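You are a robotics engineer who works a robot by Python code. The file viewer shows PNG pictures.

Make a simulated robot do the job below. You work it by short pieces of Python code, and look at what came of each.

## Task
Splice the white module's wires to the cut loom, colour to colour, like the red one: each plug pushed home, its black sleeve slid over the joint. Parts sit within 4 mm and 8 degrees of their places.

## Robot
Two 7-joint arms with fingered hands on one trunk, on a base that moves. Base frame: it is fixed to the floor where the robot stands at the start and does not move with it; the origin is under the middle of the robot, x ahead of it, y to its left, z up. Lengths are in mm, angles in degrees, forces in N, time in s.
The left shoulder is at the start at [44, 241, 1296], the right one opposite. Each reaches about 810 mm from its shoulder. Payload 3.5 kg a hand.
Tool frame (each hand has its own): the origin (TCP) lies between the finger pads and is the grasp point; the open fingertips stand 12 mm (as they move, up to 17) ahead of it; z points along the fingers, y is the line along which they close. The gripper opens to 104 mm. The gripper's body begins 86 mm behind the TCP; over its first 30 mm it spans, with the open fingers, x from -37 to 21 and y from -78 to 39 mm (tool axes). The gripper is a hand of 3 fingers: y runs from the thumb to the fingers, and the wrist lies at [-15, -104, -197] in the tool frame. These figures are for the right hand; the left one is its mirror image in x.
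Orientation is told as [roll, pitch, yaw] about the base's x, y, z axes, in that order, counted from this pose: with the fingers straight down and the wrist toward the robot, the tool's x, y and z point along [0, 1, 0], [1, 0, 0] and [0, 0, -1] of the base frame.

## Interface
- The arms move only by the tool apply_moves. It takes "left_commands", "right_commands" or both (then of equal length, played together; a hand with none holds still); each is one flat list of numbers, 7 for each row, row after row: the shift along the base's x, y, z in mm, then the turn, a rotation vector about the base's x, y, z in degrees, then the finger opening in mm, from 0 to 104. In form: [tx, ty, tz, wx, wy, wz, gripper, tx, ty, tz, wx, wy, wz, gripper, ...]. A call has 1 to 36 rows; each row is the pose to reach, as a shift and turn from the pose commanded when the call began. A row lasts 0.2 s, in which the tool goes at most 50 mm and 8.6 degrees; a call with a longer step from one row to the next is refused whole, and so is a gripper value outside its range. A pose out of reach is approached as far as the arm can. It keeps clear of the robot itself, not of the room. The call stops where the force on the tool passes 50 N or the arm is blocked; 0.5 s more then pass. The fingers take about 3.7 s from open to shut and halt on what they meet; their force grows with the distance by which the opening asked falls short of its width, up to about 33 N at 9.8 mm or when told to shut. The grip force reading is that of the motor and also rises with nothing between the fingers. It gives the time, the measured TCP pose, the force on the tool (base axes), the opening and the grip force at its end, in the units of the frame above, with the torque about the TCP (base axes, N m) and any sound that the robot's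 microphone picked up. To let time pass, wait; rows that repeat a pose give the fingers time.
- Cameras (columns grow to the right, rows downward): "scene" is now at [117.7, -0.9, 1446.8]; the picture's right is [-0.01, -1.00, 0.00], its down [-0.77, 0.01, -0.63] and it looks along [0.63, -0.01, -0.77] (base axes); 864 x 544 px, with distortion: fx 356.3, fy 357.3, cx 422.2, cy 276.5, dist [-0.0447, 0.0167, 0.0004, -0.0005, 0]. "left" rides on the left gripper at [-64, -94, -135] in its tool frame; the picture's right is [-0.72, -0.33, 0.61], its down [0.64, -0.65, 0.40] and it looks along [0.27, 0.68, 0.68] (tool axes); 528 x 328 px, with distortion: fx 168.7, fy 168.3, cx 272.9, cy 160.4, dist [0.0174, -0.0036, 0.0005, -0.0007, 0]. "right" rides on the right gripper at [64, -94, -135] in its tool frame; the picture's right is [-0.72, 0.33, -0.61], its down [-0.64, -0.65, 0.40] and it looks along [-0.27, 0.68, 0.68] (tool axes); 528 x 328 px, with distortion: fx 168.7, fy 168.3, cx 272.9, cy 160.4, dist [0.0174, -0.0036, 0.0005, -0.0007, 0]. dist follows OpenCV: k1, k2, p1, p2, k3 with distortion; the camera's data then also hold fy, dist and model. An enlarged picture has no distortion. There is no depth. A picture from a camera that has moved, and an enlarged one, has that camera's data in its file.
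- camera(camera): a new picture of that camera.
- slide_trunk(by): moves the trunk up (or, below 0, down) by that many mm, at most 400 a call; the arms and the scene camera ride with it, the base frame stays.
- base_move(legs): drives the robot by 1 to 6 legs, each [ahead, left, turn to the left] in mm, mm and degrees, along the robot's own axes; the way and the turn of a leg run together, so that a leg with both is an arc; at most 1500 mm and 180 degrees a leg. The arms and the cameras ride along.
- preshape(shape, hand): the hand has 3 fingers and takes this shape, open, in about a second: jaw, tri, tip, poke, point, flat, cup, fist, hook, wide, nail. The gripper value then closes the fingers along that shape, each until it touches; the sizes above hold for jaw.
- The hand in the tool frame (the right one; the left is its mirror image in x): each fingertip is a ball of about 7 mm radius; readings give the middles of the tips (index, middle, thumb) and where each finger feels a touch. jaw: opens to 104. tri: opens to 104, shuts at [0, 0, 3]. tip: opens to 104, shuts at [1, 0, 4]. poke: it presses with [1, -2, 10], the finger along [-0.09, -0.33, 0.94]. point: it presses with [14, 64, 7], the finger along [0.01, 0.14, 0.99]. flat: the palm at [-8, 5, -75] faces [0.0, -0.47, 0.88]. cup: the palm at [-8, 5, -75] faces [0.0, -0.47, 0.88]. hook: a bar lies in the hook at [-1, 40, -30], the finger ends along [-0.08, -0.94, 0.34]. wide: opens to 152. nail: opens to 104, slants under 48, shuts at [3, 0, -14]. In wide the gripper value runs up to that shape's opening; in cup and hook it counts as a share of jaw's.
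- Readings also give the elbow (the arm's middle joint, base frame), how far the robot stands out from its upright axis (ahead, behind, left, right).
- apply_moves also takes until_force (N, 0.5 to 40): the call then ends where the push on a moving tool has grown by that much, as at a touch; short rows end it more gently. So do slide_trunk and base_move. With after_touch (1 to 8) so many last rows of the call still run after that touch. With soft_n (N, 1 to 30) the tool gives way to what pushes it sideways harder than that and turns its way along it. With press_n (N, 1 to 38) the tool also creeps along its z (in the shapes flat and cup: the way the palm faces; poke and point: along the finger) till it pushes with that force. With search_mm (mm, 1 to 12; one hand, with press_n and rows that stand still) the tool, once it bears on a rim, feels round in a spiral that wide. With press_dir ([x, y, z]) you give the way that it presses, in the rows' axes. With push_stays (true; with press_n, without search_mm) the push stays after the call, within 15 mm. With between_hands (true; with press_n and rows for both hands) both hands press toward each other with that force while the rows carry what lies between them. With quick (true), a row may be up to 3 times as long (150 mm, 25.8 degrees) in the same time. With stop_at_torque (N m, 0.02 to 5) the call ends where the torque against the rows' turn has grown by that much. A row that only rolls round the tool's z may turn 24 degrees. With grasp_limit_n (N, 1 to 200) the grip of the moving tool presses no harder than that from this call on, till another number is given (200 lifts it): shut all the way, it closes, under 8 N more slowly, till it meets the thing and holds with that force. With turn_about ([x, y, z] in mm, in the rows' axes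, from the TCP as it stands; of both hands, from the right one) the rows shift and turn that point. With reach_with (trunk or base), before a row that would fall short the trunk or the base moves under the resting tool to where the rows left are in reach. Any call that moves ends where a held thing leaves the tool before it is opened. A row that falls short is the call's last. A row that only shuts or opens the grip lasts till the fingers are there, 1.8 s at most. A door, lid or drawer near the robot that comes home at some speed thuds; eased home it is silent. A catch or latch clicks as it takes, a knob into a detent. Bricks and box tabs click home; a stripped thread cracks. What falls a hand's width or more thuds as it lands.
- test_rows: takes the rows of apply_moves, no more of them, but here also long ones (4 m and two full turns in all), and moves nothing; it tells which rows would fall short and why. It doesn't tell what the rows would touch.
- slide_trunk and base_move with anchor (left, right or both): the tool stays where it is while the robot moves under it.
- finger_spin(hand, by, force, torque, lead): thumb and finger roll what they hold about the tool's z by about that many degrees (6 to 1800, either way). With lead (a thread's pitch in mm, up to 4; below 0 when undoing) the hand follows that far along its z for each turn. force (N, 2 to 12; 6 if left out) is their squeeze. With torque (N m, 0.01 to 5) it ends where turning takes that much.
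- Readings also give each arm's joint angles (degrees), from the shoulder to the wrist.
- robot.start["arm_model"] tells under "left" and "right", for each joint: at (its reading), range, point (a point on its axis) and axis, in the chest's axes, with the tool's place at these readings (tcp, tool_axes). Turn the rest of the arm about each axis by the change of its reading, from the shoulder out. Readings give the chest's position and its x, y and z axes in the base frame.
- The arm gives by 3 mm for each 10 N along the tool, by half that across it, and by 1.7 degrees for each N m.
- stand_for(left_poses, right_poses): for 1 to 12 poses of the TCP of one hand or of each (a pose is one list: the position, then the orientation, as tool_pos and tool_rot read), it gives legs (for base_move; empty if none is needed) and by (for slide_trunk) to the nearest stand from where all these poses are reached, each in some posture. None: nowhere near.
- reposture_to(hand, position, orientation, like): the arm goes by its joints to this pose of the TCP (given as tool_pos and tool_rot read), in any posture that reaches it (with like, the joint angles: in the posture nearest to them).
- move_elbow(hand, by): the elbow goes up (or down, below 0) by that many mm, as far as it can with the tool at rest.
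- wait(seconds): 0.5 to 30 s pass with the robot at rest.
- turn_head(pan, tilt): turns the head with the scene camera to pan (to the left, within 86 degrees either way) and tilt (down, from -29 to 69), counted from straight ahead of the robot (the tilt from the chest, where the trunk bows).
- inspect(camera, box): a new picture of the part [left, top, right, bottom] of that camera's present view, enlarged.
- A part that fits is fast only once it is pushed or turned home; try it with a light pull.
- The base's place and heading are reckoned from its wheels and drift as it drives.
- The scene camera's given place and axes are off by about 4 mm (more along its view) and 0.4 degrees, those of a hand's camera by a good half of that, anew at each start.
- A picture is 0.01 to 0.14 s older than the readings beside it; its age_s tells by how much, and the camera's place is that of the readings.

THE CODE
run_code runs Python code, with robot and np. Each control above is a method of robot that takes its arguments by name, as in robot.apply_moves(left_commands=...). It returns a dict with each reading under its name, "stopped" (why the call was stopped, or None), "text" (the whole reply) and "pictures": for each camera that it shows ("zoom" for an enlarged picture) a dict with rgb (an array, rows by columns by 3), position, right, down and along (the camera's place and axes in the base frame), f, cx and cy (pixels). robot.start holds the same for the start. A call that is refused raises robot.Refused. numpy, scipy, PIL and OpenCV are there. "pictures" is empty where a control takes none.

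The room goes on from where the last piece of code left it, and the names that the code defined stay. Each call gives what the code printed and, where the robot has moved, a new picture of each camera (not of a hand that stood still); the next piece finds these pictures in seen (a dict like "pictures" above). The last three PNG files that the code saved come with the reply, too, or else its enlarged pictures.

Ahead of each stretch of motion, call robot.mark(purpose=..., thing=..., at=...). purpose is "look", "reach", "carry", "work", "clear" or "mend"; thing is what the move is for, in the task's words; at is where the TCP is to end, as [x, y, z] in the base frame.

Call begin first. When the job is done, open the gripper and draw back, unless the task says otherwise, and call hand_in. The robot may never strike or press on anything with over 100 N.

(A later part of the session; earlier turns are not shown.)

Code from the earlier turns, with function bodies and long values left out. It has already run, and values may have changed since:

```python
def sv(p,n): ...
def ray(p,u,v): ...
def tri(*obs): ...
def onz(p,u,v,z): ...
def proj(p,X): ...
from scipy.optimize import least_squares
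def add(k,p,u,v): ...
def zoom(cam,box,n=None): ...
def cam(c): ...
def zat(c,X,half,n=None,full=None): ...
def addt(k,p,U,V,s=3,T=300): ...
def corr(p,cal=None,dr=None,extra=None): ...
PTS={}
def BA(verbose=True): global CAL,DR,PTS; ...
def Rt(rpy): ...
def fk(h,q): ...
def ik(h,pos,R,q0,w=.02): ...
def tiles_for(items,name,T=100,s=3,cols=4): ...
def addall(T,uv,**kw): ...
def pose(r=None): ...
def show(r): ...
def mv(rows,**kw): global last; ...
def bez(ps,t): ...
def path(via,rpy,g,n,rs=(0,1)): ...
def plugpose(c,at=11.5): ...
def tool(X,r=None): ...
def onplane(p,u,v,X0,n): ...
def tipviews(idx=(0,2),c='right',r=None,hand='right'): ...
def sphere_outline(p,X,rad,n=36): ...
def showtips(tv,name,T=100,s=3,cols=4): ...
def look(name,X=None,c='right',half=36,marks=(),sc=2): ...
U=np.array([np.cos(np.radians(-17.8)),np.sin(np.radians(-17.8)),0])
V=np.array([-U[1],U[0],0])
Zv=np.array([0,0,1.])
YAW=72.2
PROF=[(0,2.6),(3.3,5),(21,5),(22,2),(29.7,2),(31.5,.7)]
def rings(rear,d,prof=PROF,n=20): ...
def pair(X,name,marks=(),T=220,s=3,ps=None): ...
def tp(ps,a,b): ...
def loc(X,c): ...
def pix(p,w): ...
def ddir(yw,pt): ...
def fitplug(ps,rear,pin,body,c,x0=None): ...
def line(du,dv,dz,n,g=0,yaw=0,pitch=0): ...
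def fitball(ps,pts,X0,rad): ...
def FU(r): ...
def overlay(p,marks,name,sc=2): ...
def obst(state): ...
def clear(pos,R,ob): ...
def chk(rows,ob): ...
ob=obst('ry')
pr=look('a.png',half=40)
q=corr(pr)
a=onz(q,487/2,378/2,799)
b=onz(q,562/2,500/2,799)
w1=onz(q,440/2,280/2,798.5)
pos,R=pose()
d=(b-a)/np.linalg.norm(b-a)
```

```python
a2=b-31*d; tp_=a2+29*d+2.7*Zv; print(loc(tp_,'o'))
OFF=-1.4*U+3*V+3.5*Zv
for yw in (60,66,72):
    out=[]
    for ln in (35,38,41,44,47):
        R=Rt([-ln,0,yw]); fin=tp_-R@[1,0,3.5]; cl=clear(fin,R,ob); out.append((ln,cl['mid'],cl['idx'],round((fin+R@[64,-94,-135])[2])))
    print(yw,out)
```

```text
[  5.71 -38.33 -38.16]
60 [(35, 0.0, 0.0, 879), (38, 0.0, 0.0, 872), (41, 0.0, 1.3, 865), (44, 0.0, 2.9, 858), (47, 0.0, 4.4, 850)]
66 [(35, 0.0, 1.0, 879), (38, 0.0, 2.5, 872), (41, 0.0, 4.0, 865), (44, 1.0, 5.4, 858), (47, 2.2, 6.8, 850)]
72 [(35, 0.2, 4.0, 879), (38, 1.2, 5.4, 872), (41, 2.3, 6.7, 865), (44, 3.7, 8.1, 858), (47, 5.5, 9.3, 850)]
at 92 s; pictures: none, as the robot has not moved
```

```python
gp=a2+8.5*d+2.7*Zv
for ln in (20,24,28,32):
    R=Rt([-ln,0,62]); fin=gp-R@[1,0,3.5]; print(ln,clear(fin,R,ob))
rpy=[-28,0,62]; R=Rt(rpy); fin=gp-R@[1,0,3.5]; hov=fin+5*Zv
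p0,_=pose(); rows=path([p0+9*Zv-2*U,hov+9*Zv-10*U,hov],rpy,24,8); chk(rows,ob)
robot.mark(purpose='mend',thing='orange plug',at=[float(x) for x in fin])
r=mv(rows)
pr=look('a.png',half=40); pl=look('b.png',c='left',half=27)
```

```text
20 {'mid': 1.5, 'palm': 44.5, 'idx': 9.9, 'th': 35.6}
24 {'mid': 3.6, 'palm': 46.1, 'idx': 11.6, 'th': 36.2}
28 {'mid': 6.3, 'palm': 48.0, 'idx': 13.2, 'th': 36.9}
32 {'mid': 9.0, 'palm': 49.9, 'idx': 14.8, 'th': 37.6}
[-28.44 -26.27 -29.15] {'mid': 22.9, 'palm': 62.0, 'idx': 21.6, 'th': 38.3}
[-28.47 -27.01 -26.71] {'mid': 23.6, 'palm': 63.7, 'idx': 20.6, 'th': 37.9}
[-27.77 -28.43 -24.69] {'mid': 23.6, 'palm': 64.5, 'idx': 19.2, 'th': 37.8}
[-26.15 -30.32 -23.68] {'mid': 22.5, 'palm': 63.9, 'idx': 17.3, 'th': 37.8}
[-23.67 -32.21 -23.95] {'mid': 20.0, 'palm': 62.0, 'idx': 15.2, 'th': 37.7}
[-20.66 -33.63 -25.4 ] {'mid': 16.5, 'palm': 58.9, 'idx': 13.3, 'th': 37.4}
[-17.62 -34.37 -27.55] {'mid': 12.7, 'palm': 55.4, 'idx': 11.9, 'th': 36.8}
[-15.21 -34.54 -29.6 ] {'mid': 9.5, 'palm': 52.4, 'idx': 10.9, 'th': 36.1}
stop None | t 94.2 pos [661.7, 0.4, 812.3] rot [-28.1, 0.0, 62.1] F [0.4, 0.2, -0.4] M [0.0, -0.04, -0.02] w 21.6 gf 0.1
  tips [[-0.1, 19.0, 3.8], [-8.9, -4.2, -46.1], [-0.2, -20.1, 4.0]] q [64.1, 46.0, -95.1, 116.7, 13.0, -49.6, 25.6]
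   {"right joints allow a turn about the tool's z of": [150.0, -230.0]}
at 94 s; pictures: scene, right, a.png, b.png
```

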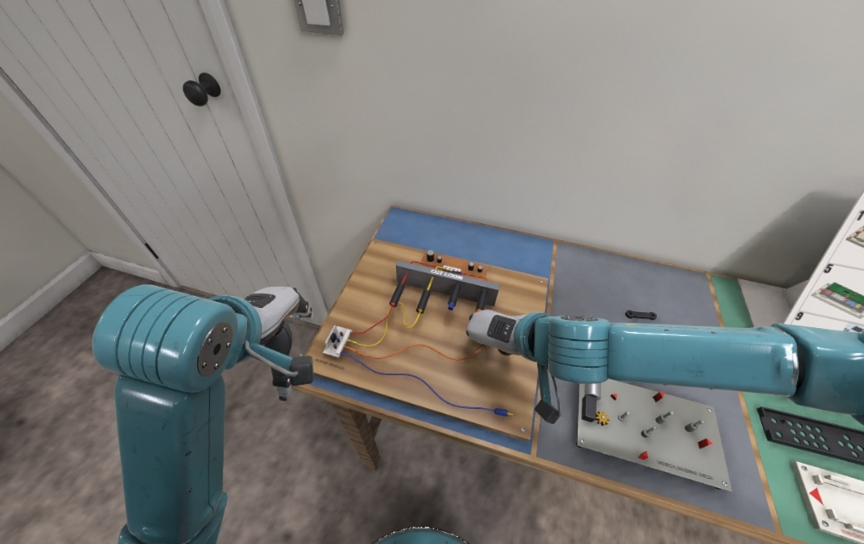

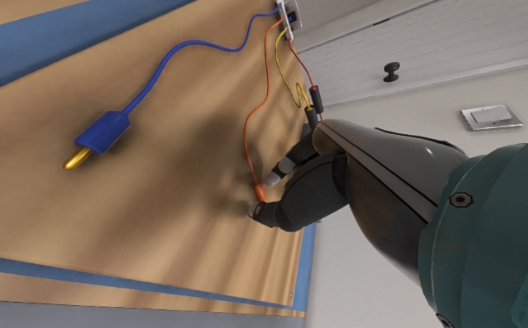

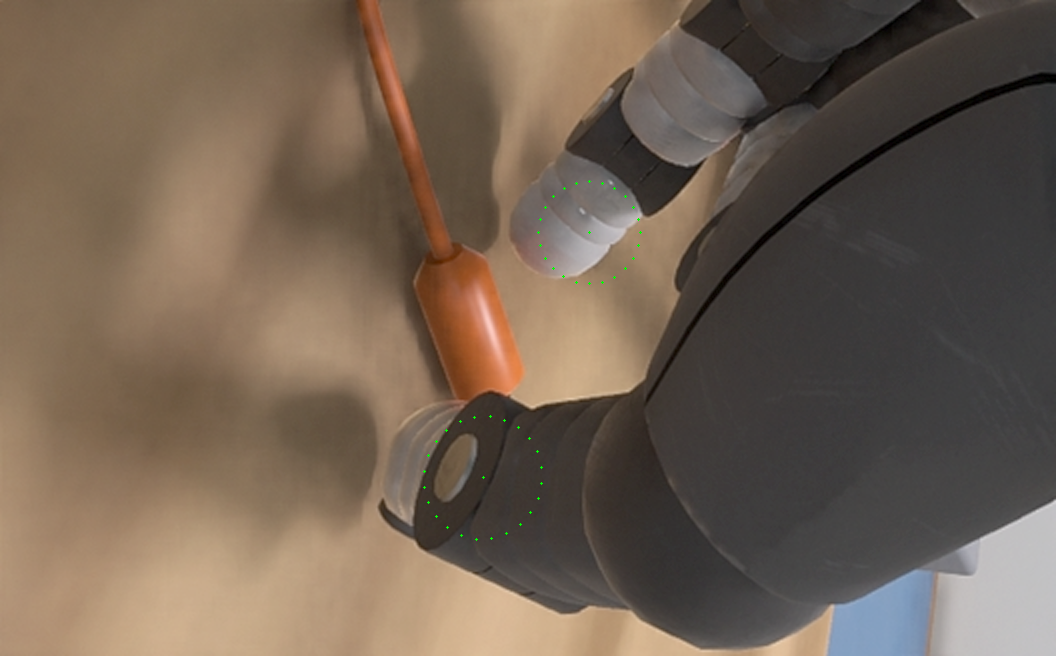

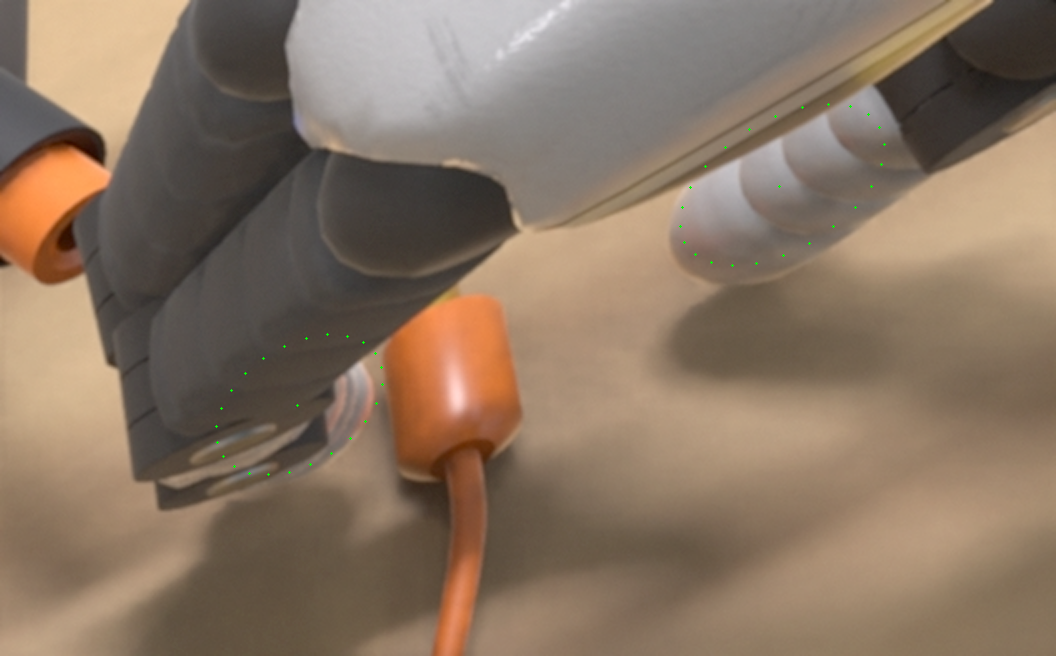

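```python
from scipy.spatial import ConvexHull
def fitflat(p,rearpx,body,z,pin=(),sc=2,yaw0=-20):
    q=corr(p); cv=lambda w:(np.array(w)+.5)/sc-.5
    def hull(X,d,prof):
        P=np.array(rings(X,d,prof,32))-q['position']; zz=P@q['along']
        return ConvexHull(np.c_[q['cx']+q['f']*(P@q['right'])/zz,q['cy']+q['f']*(P@q['down'])/zz]).equations
    def f(x):
        X=np.r_[x[:2],z]; d=ddir(x[2],0); r=list(proj(q,X)-cv(rearpx))
        for pts,prof in ((pin,PROF[3:]),(body,PROF[:3])):
            E=hull(X,d,prof); r+=[np.max(E[:,:2]@cv(w)+E[:,2]) for w in pts]
        return r
    s=least_squares(f,np.r_[onz(q,*cv(rearpx),z)[:2],yaw0],jac='3-point'); print('fit',s.fun); return np.r_[s.x[:2],z],s.x[2]
XL,yl=fitflat(pl,(463,457),[(385,360),(400,465),(521,405),(503,312),(478,295)],802.7); print(loc(XL,'o'),yl)
for z in (798.5,799.5,800.5):
    XR,yr=fitflat(pr,(444,254),[(415,283),(452,385),(485,257),(523,372),(512,390)],z); print(loc(XR,'o'),yr)
pos,R=pose(); print('tips mid',loc(pos+R@[1.5,0,3.5],'o'))
```

```text
fit [ 0.39  1.56 -1.01 -0.77 -0.72 -0.46 -1.86]
[-26.06 -25.56 -37.16] -23.63691677352779
fit [-0.61 -0.98 -0.61 -0.21  0.01 -0.87 -1.35]
[-27.07 -30.29 -41.36] -23.851106992482748
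fit [-0.8  -1.18 -0.92 -0.34 -0.18 -1.19 -1.8 ]
[-28.42 -31.06 -40.36] -23.6394685978036
fit [-0.82 -1.31 -1.11 -0.66 -0.34 -1.31 -2.48]
[-29.69 -31.81 -39.36] -23.8347111188795
tips mid [-16.3  -35.71 -31.35]
at 94 s; pictures: none, as the robot has not moved
```

```python
XR,yr=fitflat(pr,(444,254),[(415,283),(452,385),(485,257),(523,372),(512,390)],798.7)
OFF=0*U+3.5*V+3.5*Zv
gp=XR+10*ddir(yr,0)+3*Zv
best=None
for ln in (28,30,32,34,36,38):
    R=Rt([-ln,0,50]); fin=gp-R@[1.5,0,3.5]; cl=clear(fin,R,ob); print(ln,cl)
    if best is None and cl['mid']>=3.5: best=(ln,fin)
ln,fin=best; print(fin)
rows=path([fin+1.5*Zv],[-ln,0,50],24,4); chk(rows,ob)
r=mv(rows,until_force=3)
r=mv([[0,0,0,0,0,0,24]]*3,press_n=3,press_dir=[0,0,-1])
pr=look('a.png',half=40); pl=look('b.png',c='left',half=27)
```

```text
fit [-0.65 -1.02 -0.67 -0.24 -0.03 -0.93 -1.44]
28 {'mid': 2.7, 'palm': 45.7, 'idx': 8.0, 'th': 37.3}
30 {'mid': 3.5, 'palm': 46.5, 'idx': 8.9, 'th': 37.5}
32 {'mid': 4.5, 'palm': 47.3, 'idx': 9.7, 'th': 37.8}
34 {'mid': 5.5, 'palm': 48.2, 'idx': 10.5, 'th': 38.1}
36 {'mid': 6.6, 'palm': 49.1, 'idx': 11.3, 'th': 38.4}
38 {'mid': 7.9, 'palm': 50.1, 'idx': 12.1, 'th': 38.7}
[660.22   2.29 805.48]
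[-17.02 -35.38 -28.64] {'mid': 9.9, 'palm': 52.9, 'idx': 9.5, 'th': 36.5}
[-17.61 -34.98 -30.22] {'mid': 8.0, 'palm': 51.0, 'idx': 9.0, 'th': 36.8}
[-18.2  -34.58 -31.8 ] {'mid': 6.1, 'palm': 49.1, 'idx': 8.5, 'th': 37.1}
[-18.6  -34.31 -32.88] {'mid': 4.8, 'palm': 47.8, 'idx': 8.1, 'th': 37.3}
stop None | t 95.6 pos [660.0, 1.6, 807.7] rot [-29.8, -0.3, 49.8] F [0.3, -0.2, 0.3] M [-0.01, 0.0, 0.03] w 21.6 gf 0.0
  tips [[-0.1, 19.0, 3.8], [-8.9, -4.2, -46.1], [-0.2, -20.1, 4.0]] q [58.7, 40.9, -91.7, 116.8, 5.3, -64.0, 35.1]
   {'right_touch': [None, None, [3.2, -23.0, 12.6]], "right joints allow a turn about the tool's z of": [130.0, -230.0]}
stop None | t 96.4 pos [660.0, 1.8, 807.6] rot [-29.9, -0.2, 49.8] F [0.0, -2.1, 1.9] M [-0.04, 0.0, -0.04] w 22.6 gf 0.0
  tips [[-0.1, 19.0, 3.8], [-8.9, -4.2, -46.1], [-1.9, -20.4, 3.0]] q [58.7, 40.9, -91.8, 116.7, 5.3, -64.0, 35.1]
   {'left_mean force': [0.0, 0.11, 0.22], 'right_mean force': [-0.04, -0.27, 2.79], 'right_touch': [[3.1, 21.2, 12.5], None, [2.9, -23.3, 11.5]], "right joints allow a turn about the tool's z of": [130.0, -230.0]}
at 96 s; pictures: scene, right, a.png, b.png
```

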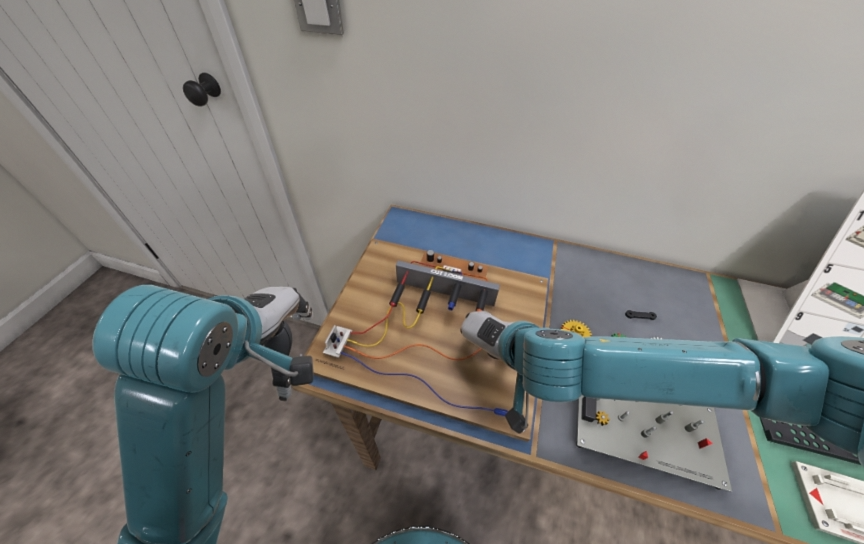

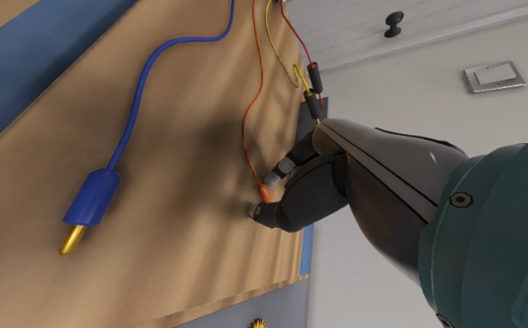

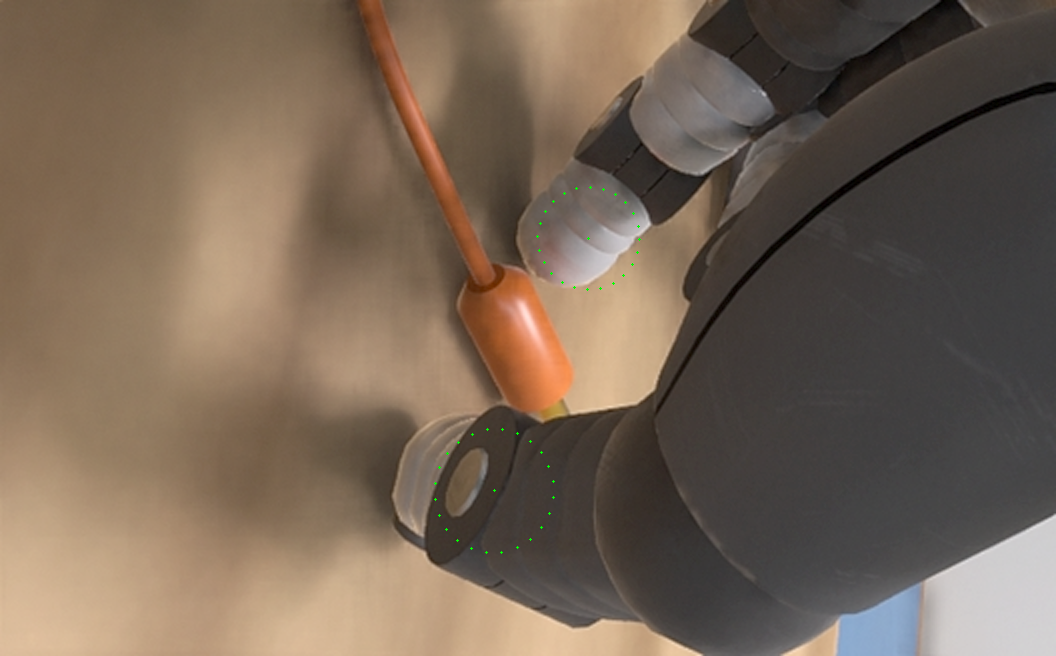

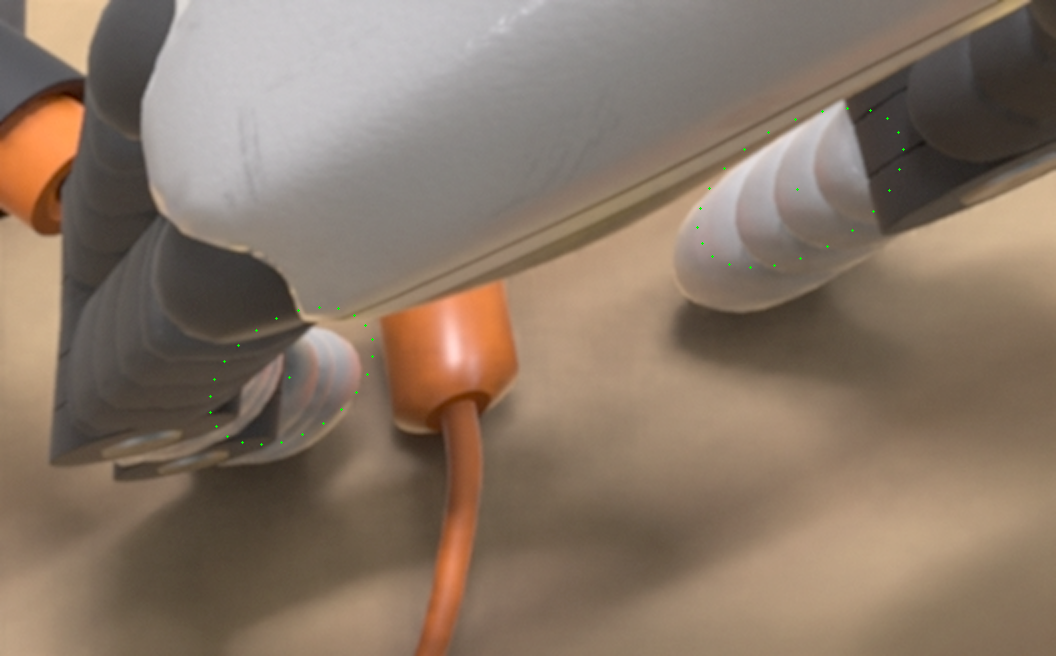

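```python
pos,R=pose(); s=1.2*R[:,1]
r=mv([np.r_[s,0,0,0,0]]*4,press_n=3,press_dir=[0,0,-1],grasp_limit_n=3)
pr=look('a.png',half=40); pl=look('b.png',c='left',half=27)
```

```text
stop None | t 97.8 pos [661.5, 3.8, 806.9] rot [-30.0, -0.5, 49.9] F [1.6, 0.2, 3.2] M [0.05, -0.03, -0.01] w 5.1 gf 3.1
  tips [[1.1, 9.0, 4.6], [-8.9, -3.7, -50.7], [0.1, -11.6, 3.0]] q [58.7, 40.7, -91.7, 116.6, 5.2, -63.9, 35.1]
   {'left_mean force': [0.08, 0.31, 0.28], 'right_mean force': [0.93, 0.83, 3.52], 'right_touch': [[3.5, 7.9, 9.8], None, [2.2, -5.1, 6.3]], "right joints allow a turn about the tool's z of": [130.0, -230.0]}
at 98 s; pictures: scene, right, a.png, b.png
```

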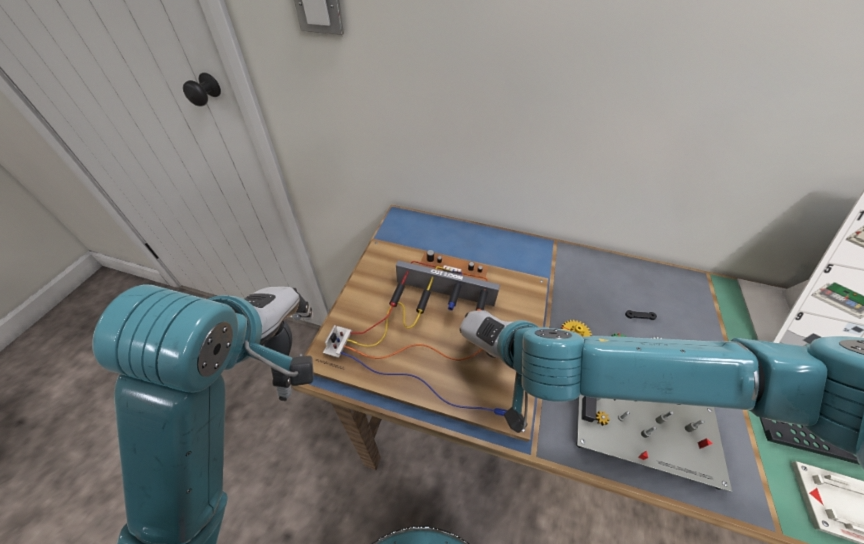

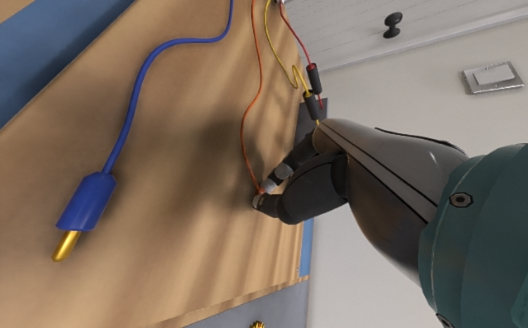

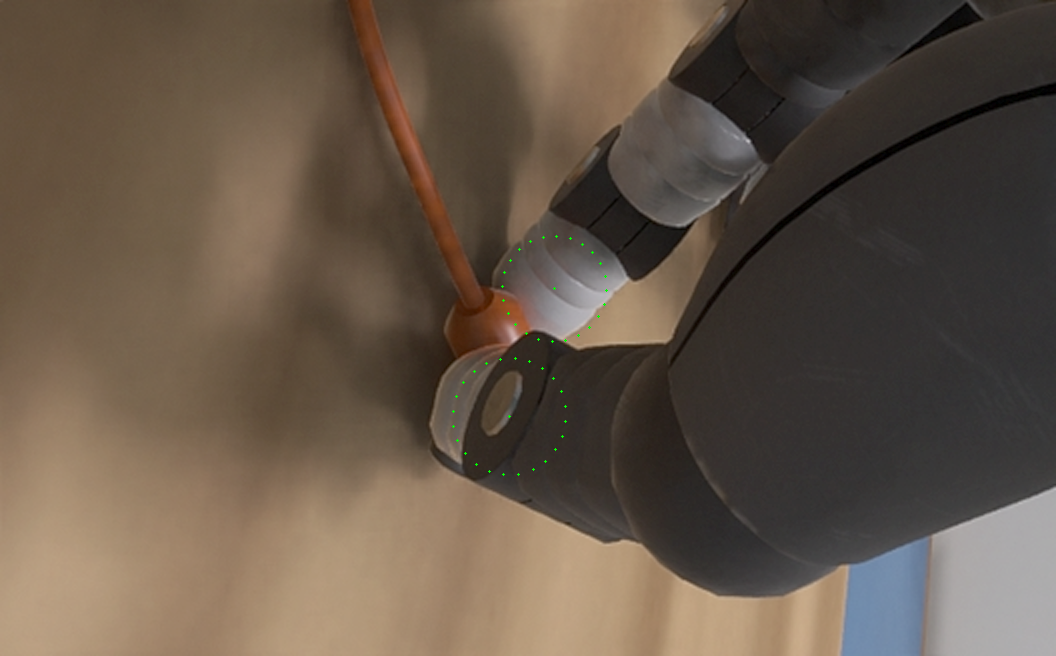

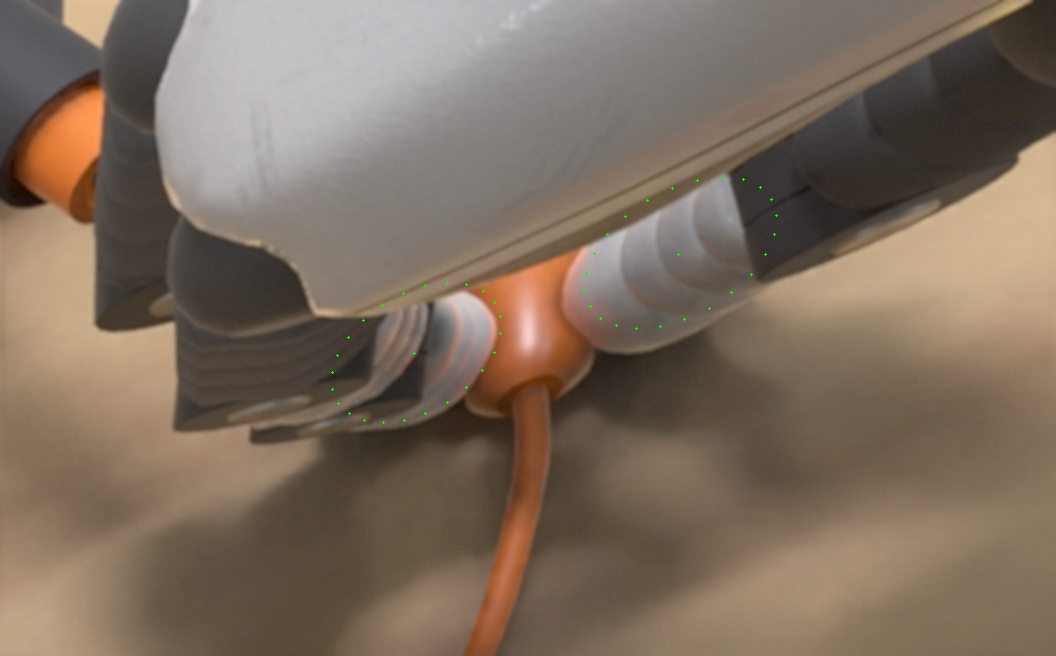

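```python
robot.mark(purpose='mend',thing='orange plug',at=[float(x) for x in pose()[0]-32*U+10*V])
rows=[line(-u,u*.3,z,1)[0] for u,z in ((1,2),(4,3.5),(10,4),(17,4),(24,3.5),(29,2.5),(32,1.2))]
r=mv(rows)
pr=look('a.png',half=40)
if not r['stopped']:
    r=mv([[0,0,0,0,0,0,20]])
    p0,_=pose(); tg=p0.copy(); tg[2]=824
    r=mv(path([p0+14*Zv,tg],[0,0,50],20,6,rs=(.1,1)))
    pp=pair(p0-4*Zv,'b.png'); pr=look('c.png',half=40)
```

```text
stop None | t 99.6 pos [633.3, 22.7, 806.2] rot [-29.8, -0.3, 49.8] F [0.0, -0.8, 0.3] M [0.01, -0.01, -0.01] w 5.7 gf 2.5
  tips [[1.1, 8.1, 3.6], [-9.2, -4.4, -52.6], [0.1, -11.6, 3.0]] q [56.2, 38.4, -92.2, 120.2, 2.1, -69.9, 36.5]
   {'right_touch': [[2.0, 3.9, 5.9], None, [1.2, -5.6, 4.5]], "right joints allow a turn about the tool's z of": [120.0, -240.0]}
stop None | t 101.1 pos [633.4, 22.5, 806.1] rot [-29.8, -0.2, 49.8] F [0.2, 0.0, 0.6] M [-0.01, 0.01, 0.01] w 20.5 gf 0.1
  tips [[-0.1, 17.1, 3.7], [-9.4, -4.1, -47.0], [0.2, -17.8, 2.4]] q [56.2, 38.4, -92.1, 120.2, 2.2, -69.9, 36.5]
   {'left_mean force': [-0.13, 0.0, 0.2], 'right_mean force': [0.01, -0.1, 0.15], "right joints allow a turn about the tool's z of": [120.0, -240.0]}
stop None | t 102.8 pos [632.7, 21.3, 825.1] rot [-0.1, -0.1, 50.4] F [0.0, -0.3, 0.0] M [0.0, -0.01, 0.0] w 20.3 gf 0.1
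  tips [[-0.1, 17.1, 3.7], [-9.4, -4.1, -47.0], [0.2, -17.8, 2.4]] q [65.1, 47.2, -87.8, 113.8, 45.3, -45.2, 26.4]
   {"right joints allow a turn about the tool's z of": [90.0, -190.0]}
at 103 s; pictures: scene, right, a.png, b.png, c.png
```

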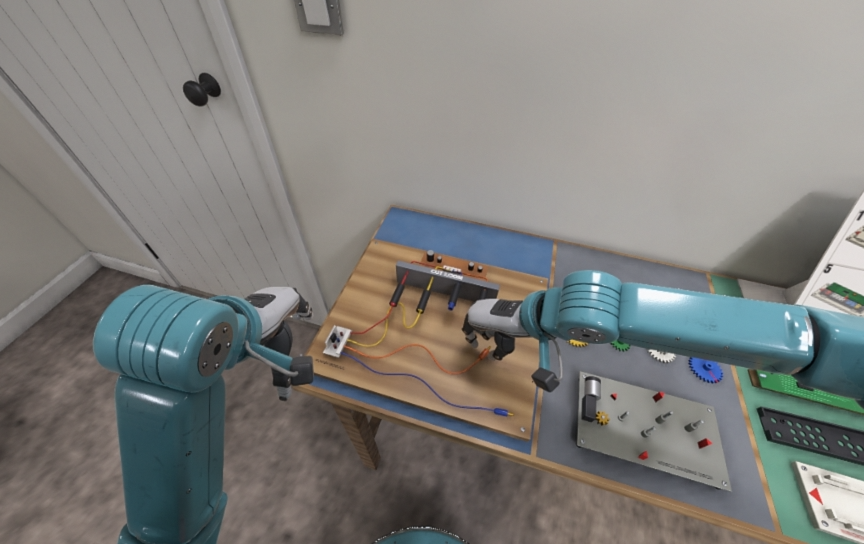

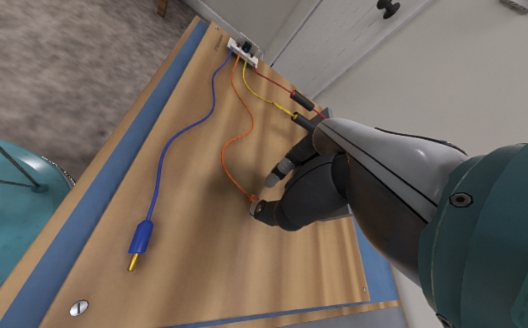

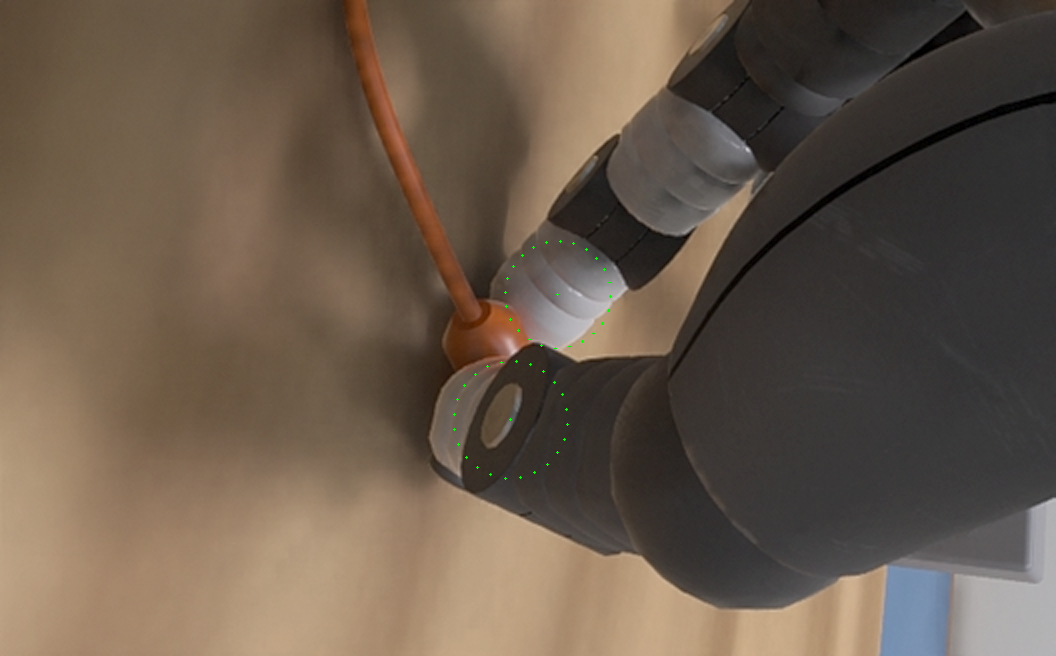

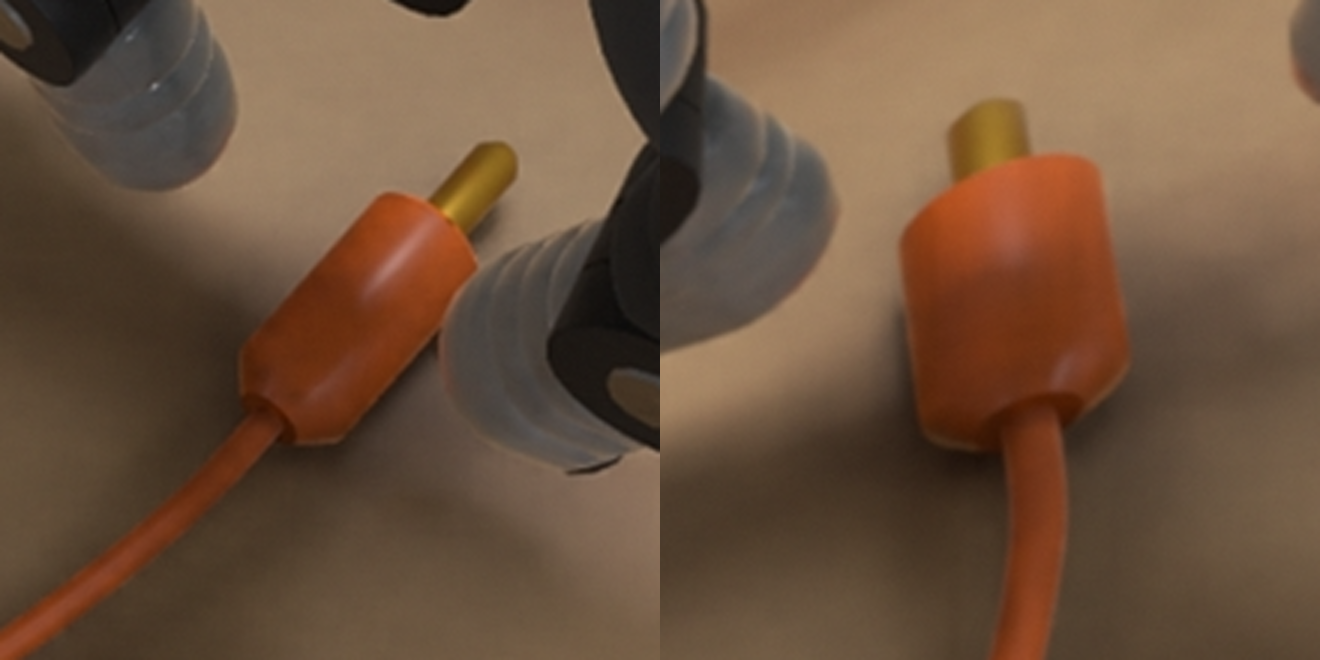

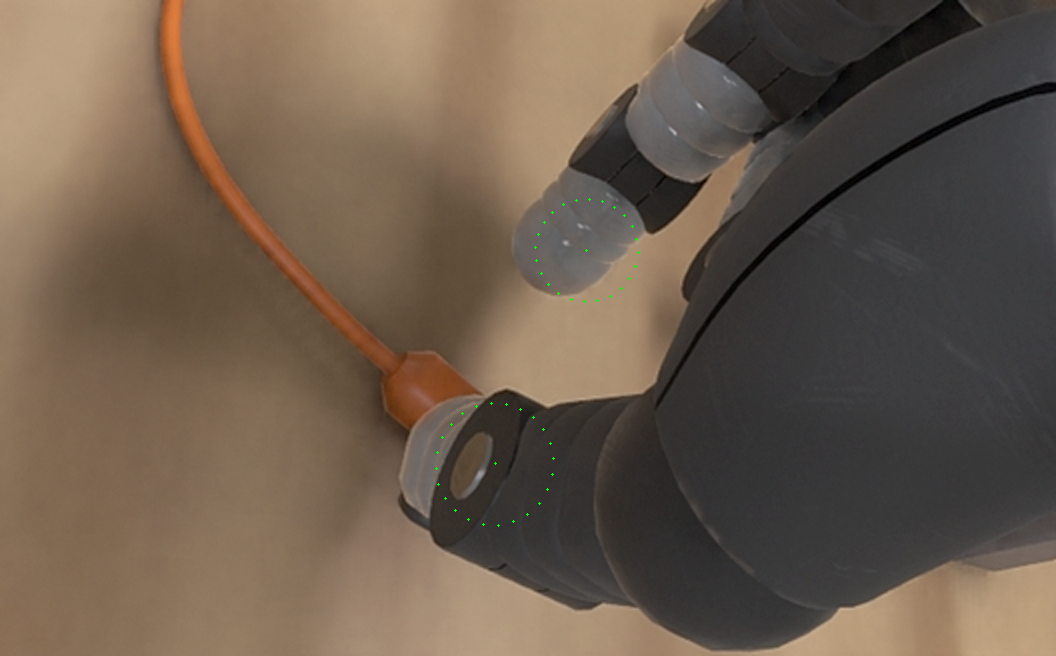

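```python
orear,od,ang=fitplug(pp,[(269,420),(1030,420)],[[(431,200),(480,147),(517,174),(468,234),(510,145)],[(948,140),(1028,135),(1000,98)]],[[(242,352),(378,199),(340,440),(476,272)],[(901,250),(920,420),(1103,185),(1129,355),(1065,153)]],'o')
pos,R=pose(); B=[]
for sg,pts in ((1,[[(238,112),(228,150),(198,180),(155,191),(115,180),(228,62)],[(839,210),(828,172),(800,138),(822,258),(770,312)]]),(-1,[[(440,350),(448,305),(455,405),(490,440)],[(1290,55),(1300,15),(1300,88)]])):
    x,f=fitball(pp,pts,pos+OFF+R@[1,18*sg,3.5],7); B.append(x[:3]); print(tool(x[:3]),x[3],f.std())
OFF=np.mean(B,0)-(pos+R@[.8,-.4,3.3]); print('OFF',OFF@U,OFF@V,OFF[2])
yw=YAW+ang[0]; R=Rt([0,0,yw]); fin=orear+11*od+2.5*Zv-R@[2.4,-.7,-15]-OFF; print(fin,yw,clear(fin,R,ob))
robot.mark(purpose='reach',thing='orange plug',at=[float(x) for x in fin])
last=robot.preshape(shape='nail',hand='right'); show(last)
p0,_=pose(); hov=fin+9*Zv
r=mv(path([p0,p0,[hov[0],hov[1],822],hov],[0,0,yw],21,18))
pp=pair(orear+11*od+8*Zv,'a.png',T=328,s=2); pr=look('b.png',half=45)
```

```text
rear [-59.59 -20.   -36.8 ] [0.09, 0.09]
res [-0.6   0.53  0.14  0.21  0.25 -0.29  0.37 -0.42  0.17 -0.23 -1.78 -0.42 -0.06 -0.22  0.11 -0.07 -0.42  0.1   0.37 -0.35 -1.86]
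rear [-59.73 -19.9  -36.68] tip [-31.24 -33.32 -37.3 ] yaw,pitch [-25.22  -1.13]
[ 3.82 18.59  1.79] 6.557555466504381 0.16256179667114914
[  4.34 -15.16   0.07] 6.854524163426779 0.11046126091782595
OFF -2.2618075942833205 3.1803824208423657 2.3682435605214778
[636.92  16.23 788.09] 46.982005713778406 {'mid': 11.2, 'palm': 19.7, 'idx': 21.6, 'th': 49.2}
stop None | t 103.7 pos [632.7, 21.3, 825.1] rot [-0.1, -0.1, 50.4] F [-0.3, -1.3, -0.5] M [-0.01, 0.0, 0.03] w 100.1 gf 0.0
  tips [[0.2, 54.9, 5.0], [-9.4, -4.1, -47.0], [0.0, -58.7, 1.9]] q [65.1, 47.2, -87.8, 113.8, 45.2, -45.2, 26.4]
stop None | t 107.6 pos [638.0, 16.6, 795.9] rot [-0.1, 0.0, 46.7] F [0.1, 0.2, 0.1] M [0.05, -0.01, -0.01] w 21.6 gf 0.1
  tips [[3.1, 18.4, -13.8], [-9.4, -4.1, -47.0], [2.4, -18.4, -15.4]] q [60.8, 46.2, -87.1, 110.4, 39.8, -43.6, 29.9]
   {"right joints allow a turn about the tool's z of": [150.0, -190.0]}
at 108 s; pictures: scene, right, a.png, b.png
```

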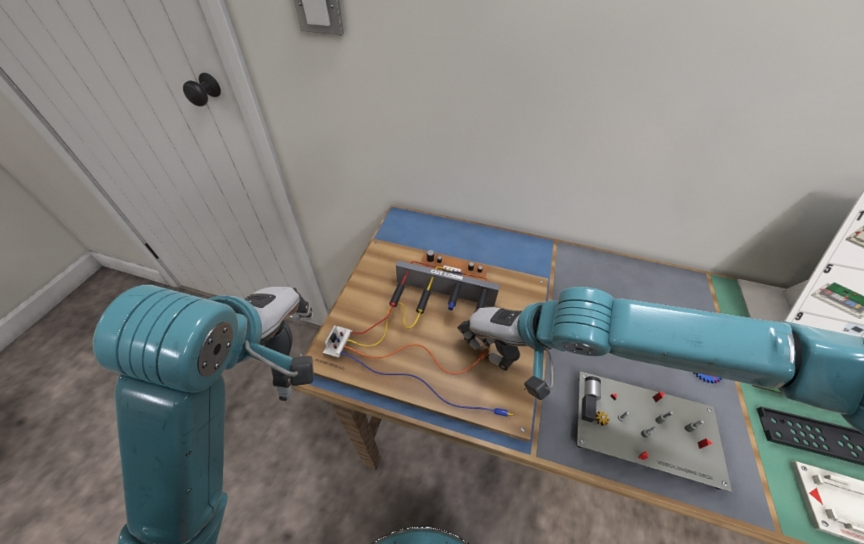

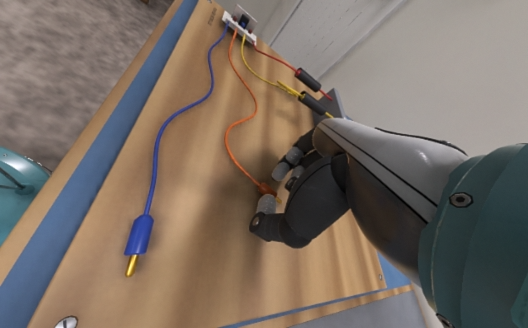

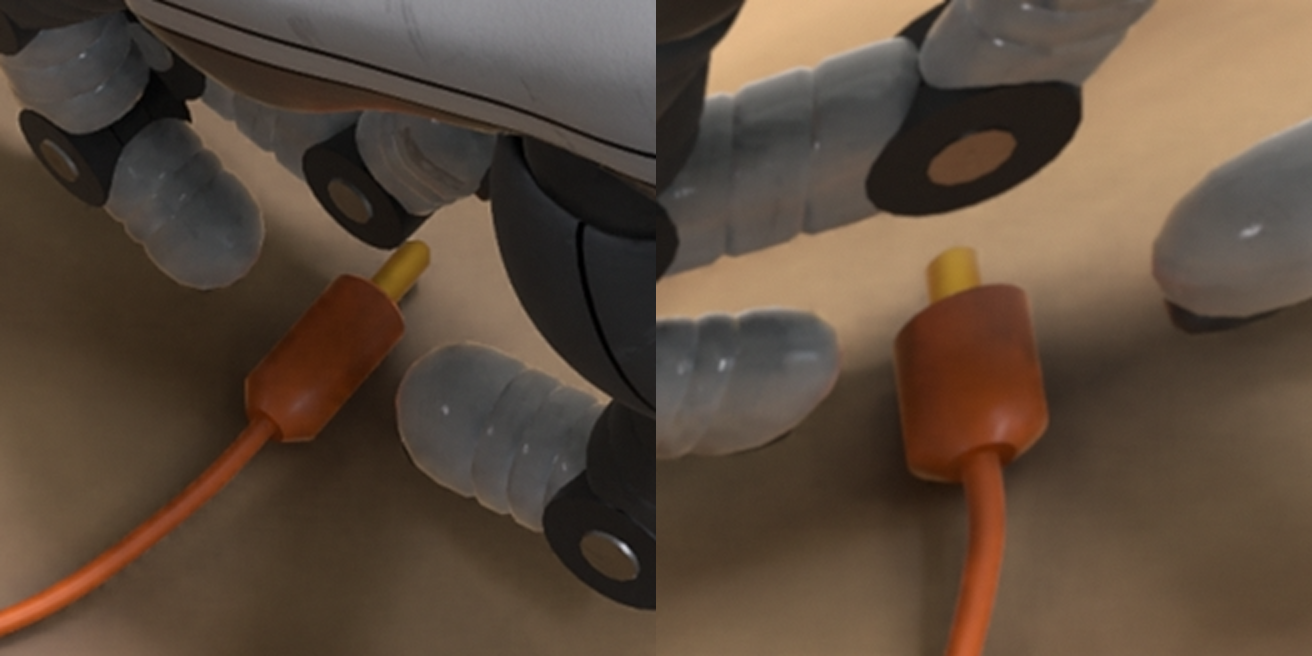

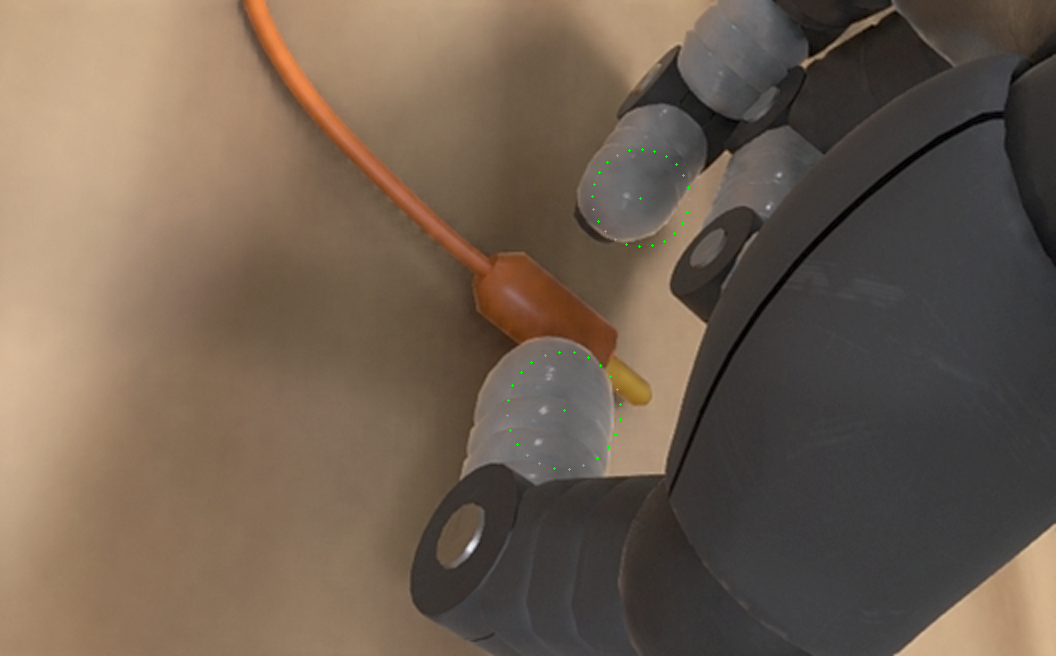

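```python
pos,R=pose(); B=[]
for sg,pts in ((1,[[(263,238),(255,265),(235,284),(208,289),(180,282),(255,203)],[(840,355),(832,325),(805,309),(825,392),(795,425)]]),(-1,[[(397,405),(406,373),(430,350),(465,341),(405,445),(425,472)],[(1153,265),(1162,232),(1190,195),(1165,295),(1195,312)]])):
    x,f=fitball(pp,pts,pos+OFF+R@[2,18*sg,-15],7); B.append(x[:3]); print(tool(x[:3]),x[3],f.std())
m=np.mean(B,0); e=orear+11*od-m; print('to go',e,R.T@e)
e[2]=0; e=np.clip(e,-3,3)
r=mv([np.r_[e*min(1,z/4)-z*Zv,0,0,0,21] for z in (2.5,5,7,8)],until_force=3)
r=mv([[0,0,0,0,0,0,21]]*4+[[0,0,0,0,0,0,0]]*3,press_n=3,grasp_limit_n=5)
pp=pair(orear+11*od+4*Zv,'a.png',T=328,s=2); pr=look('b.png',half=45)
```

```text
[  7.23  17.66 -17.77] 6.654072141359529 0.11902520034241805
[  6.8  -18.41 -19.67] 7.8267965985490395 0.24004129722677608
to go [  0.89  -0.08 -11.65] [-0.68  0.55 11.65]
stop None | t 108.7 pos [639.6, 17.2, 789.1] rot [0.0, -0.1, 46.7] F [-0.2, 0.4, 0.5] M [-0.01, -0.01, -0.01] w 21.6 gf 0.0
  tips [[3.1, 18.4, -13.8], [-9.4, -4.1, -47.0], [2.4, -18.4, -15.4]] q [60.1, 45.6, -87.3, 108.9, 39.3, -42.6, 29.6]
   {"right joints allow a turn about the tool's z of": [100.0, -190.0]}
stop None | t 111.5 pos [639.9, 17.2, 787.3] rot [0.0, 0.0, 46.7] F [1.0, -0.5, 3.4] M [0.04, 0.02, 0.01] w 6.1 gf 5.0
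  tips [[3.5, 8.0, -13.9], [-8.7, -2.5, -55.1], [1.9, -11.5, -15.0]] q [59.8, 45.4, -87.2, 108.5, 39.1, -42.3, 29.6]
   {'left_mean force': [0.02, 0.24, 0.19], 'right_mean force': [0.54, 0.51, 2.75], 'right_touch': [[5.3, 6.7, -10.0], None, [3.1, -5.8, -14.2]], "right joints allow a turn about the tool's z of": [100.0, -190.0]}
at 111 s; pictures: scene, right, a.png, b.png
```

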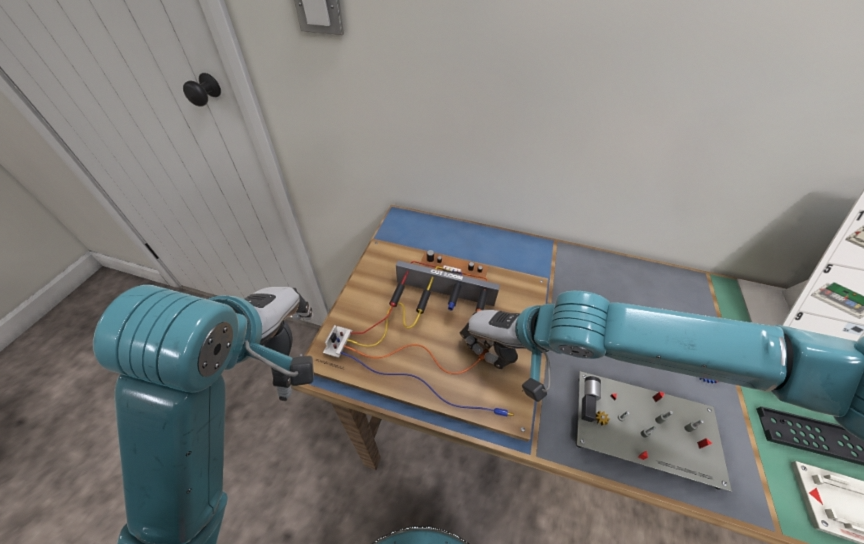

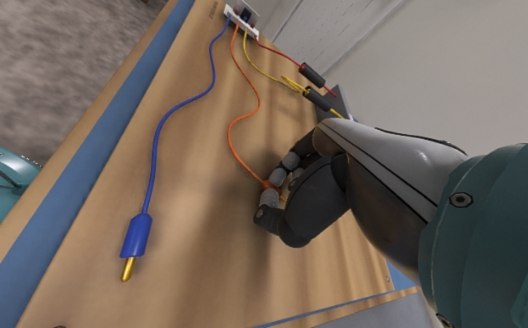

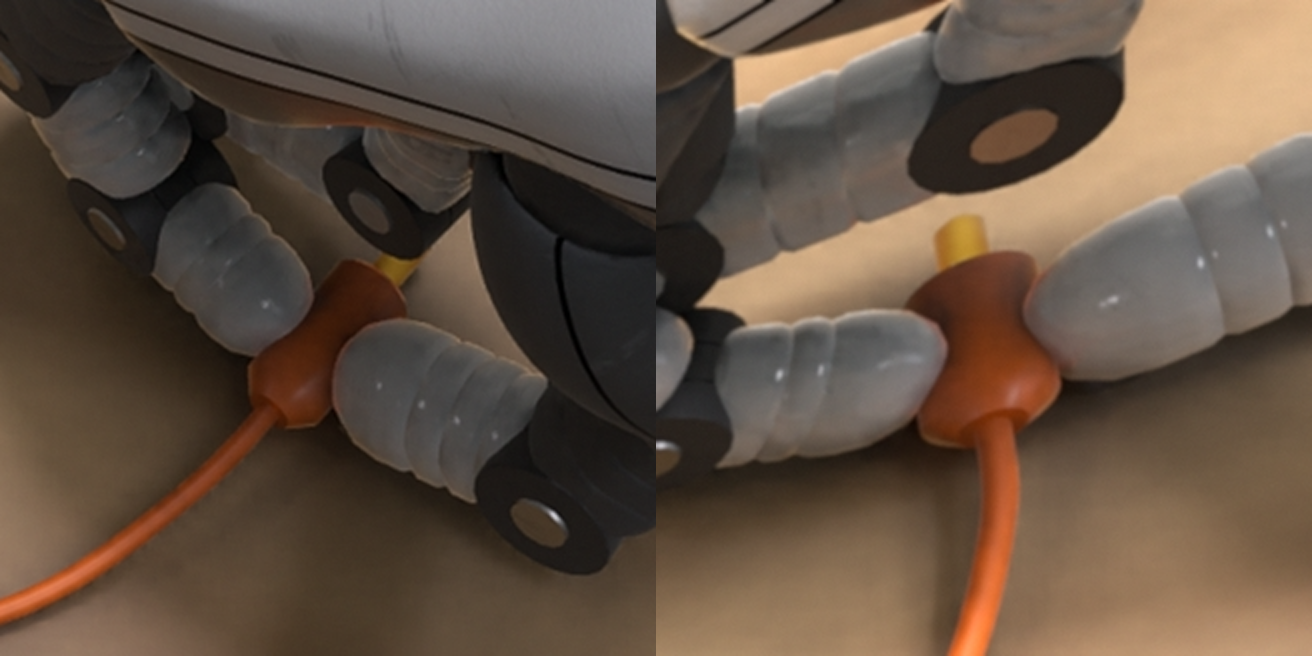

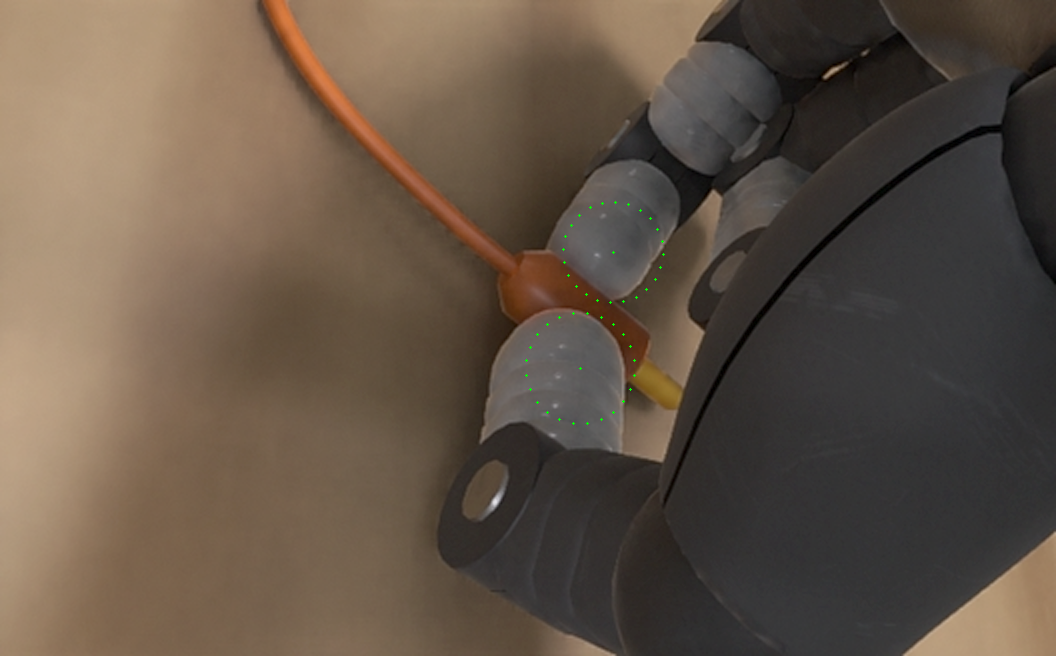

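```python
print(loc(tp(pp,(269,411),(992,427))[0],'o'))
tgt=PTS['osock']-27*U-1.5*V-15*Zv
robot.mark(purpose='carry',thing='orange plug',at=[float(x) for x in tgt])
r=mv([[0,0,3,0,0,0,0],[0,0,6,0,0,0,0]])
r=mv([[0,0,z,0,0,0,0] for z in (1,2,3,4)],grasp_limit_n=20)
pp=pair(orear+11*od+12*Zv,'a.png',T=328,s=2); pr=look('b.png',half=45)
```

```text
[-59.87 -20.09 -36.82]
stop None | t 112.2 pos [638.9, 15.2, 792.4] rot [-0.1, 0.1, 46.7] F [-0.3, -0.2, 0.3] M [-0.04, -0.02, 0.02] w 4.9 gf 5.5
  tips [[3.5, 8.0, -13.9], [-8.4, -2.9, -56.2], [1.9, -11.5, -15.0]] q [60.2, 45.7, -87.0, 109.4, 39.5, -43.1, 29.6]
   {'right_touch': [[3.0, 3.2, -12.8], None, [1.1, -5.4, -13.2]], "right joints allow a turn about the tool's z of": [100.0, -190.0]}
stop None | t 113.2 pos [640.0, 16.1, 795.1] rot [0.0, 0.0, 46.7] F [-0.9, -0.2, -0.9] M [-0.01, 0.03, 0.01] w 2.9 gf 20.4
  tips [[3.5, 7.1, -13.1], [-9.1, -1.9, -59.0], [2.2, -10.3, -16.2]] q [60.5, 45.9, -86.9, 109.9, 39.9, -43.5, 29.6]
   {'right_touch': [[2.3, 2.3, -10.4], None, [1.4, -6.0, -13.3]], "right joints allow a turn about the tool's z of": [150.0, -190.0]}
at 113 s; pictures: scene, right, a.png, b.png
```

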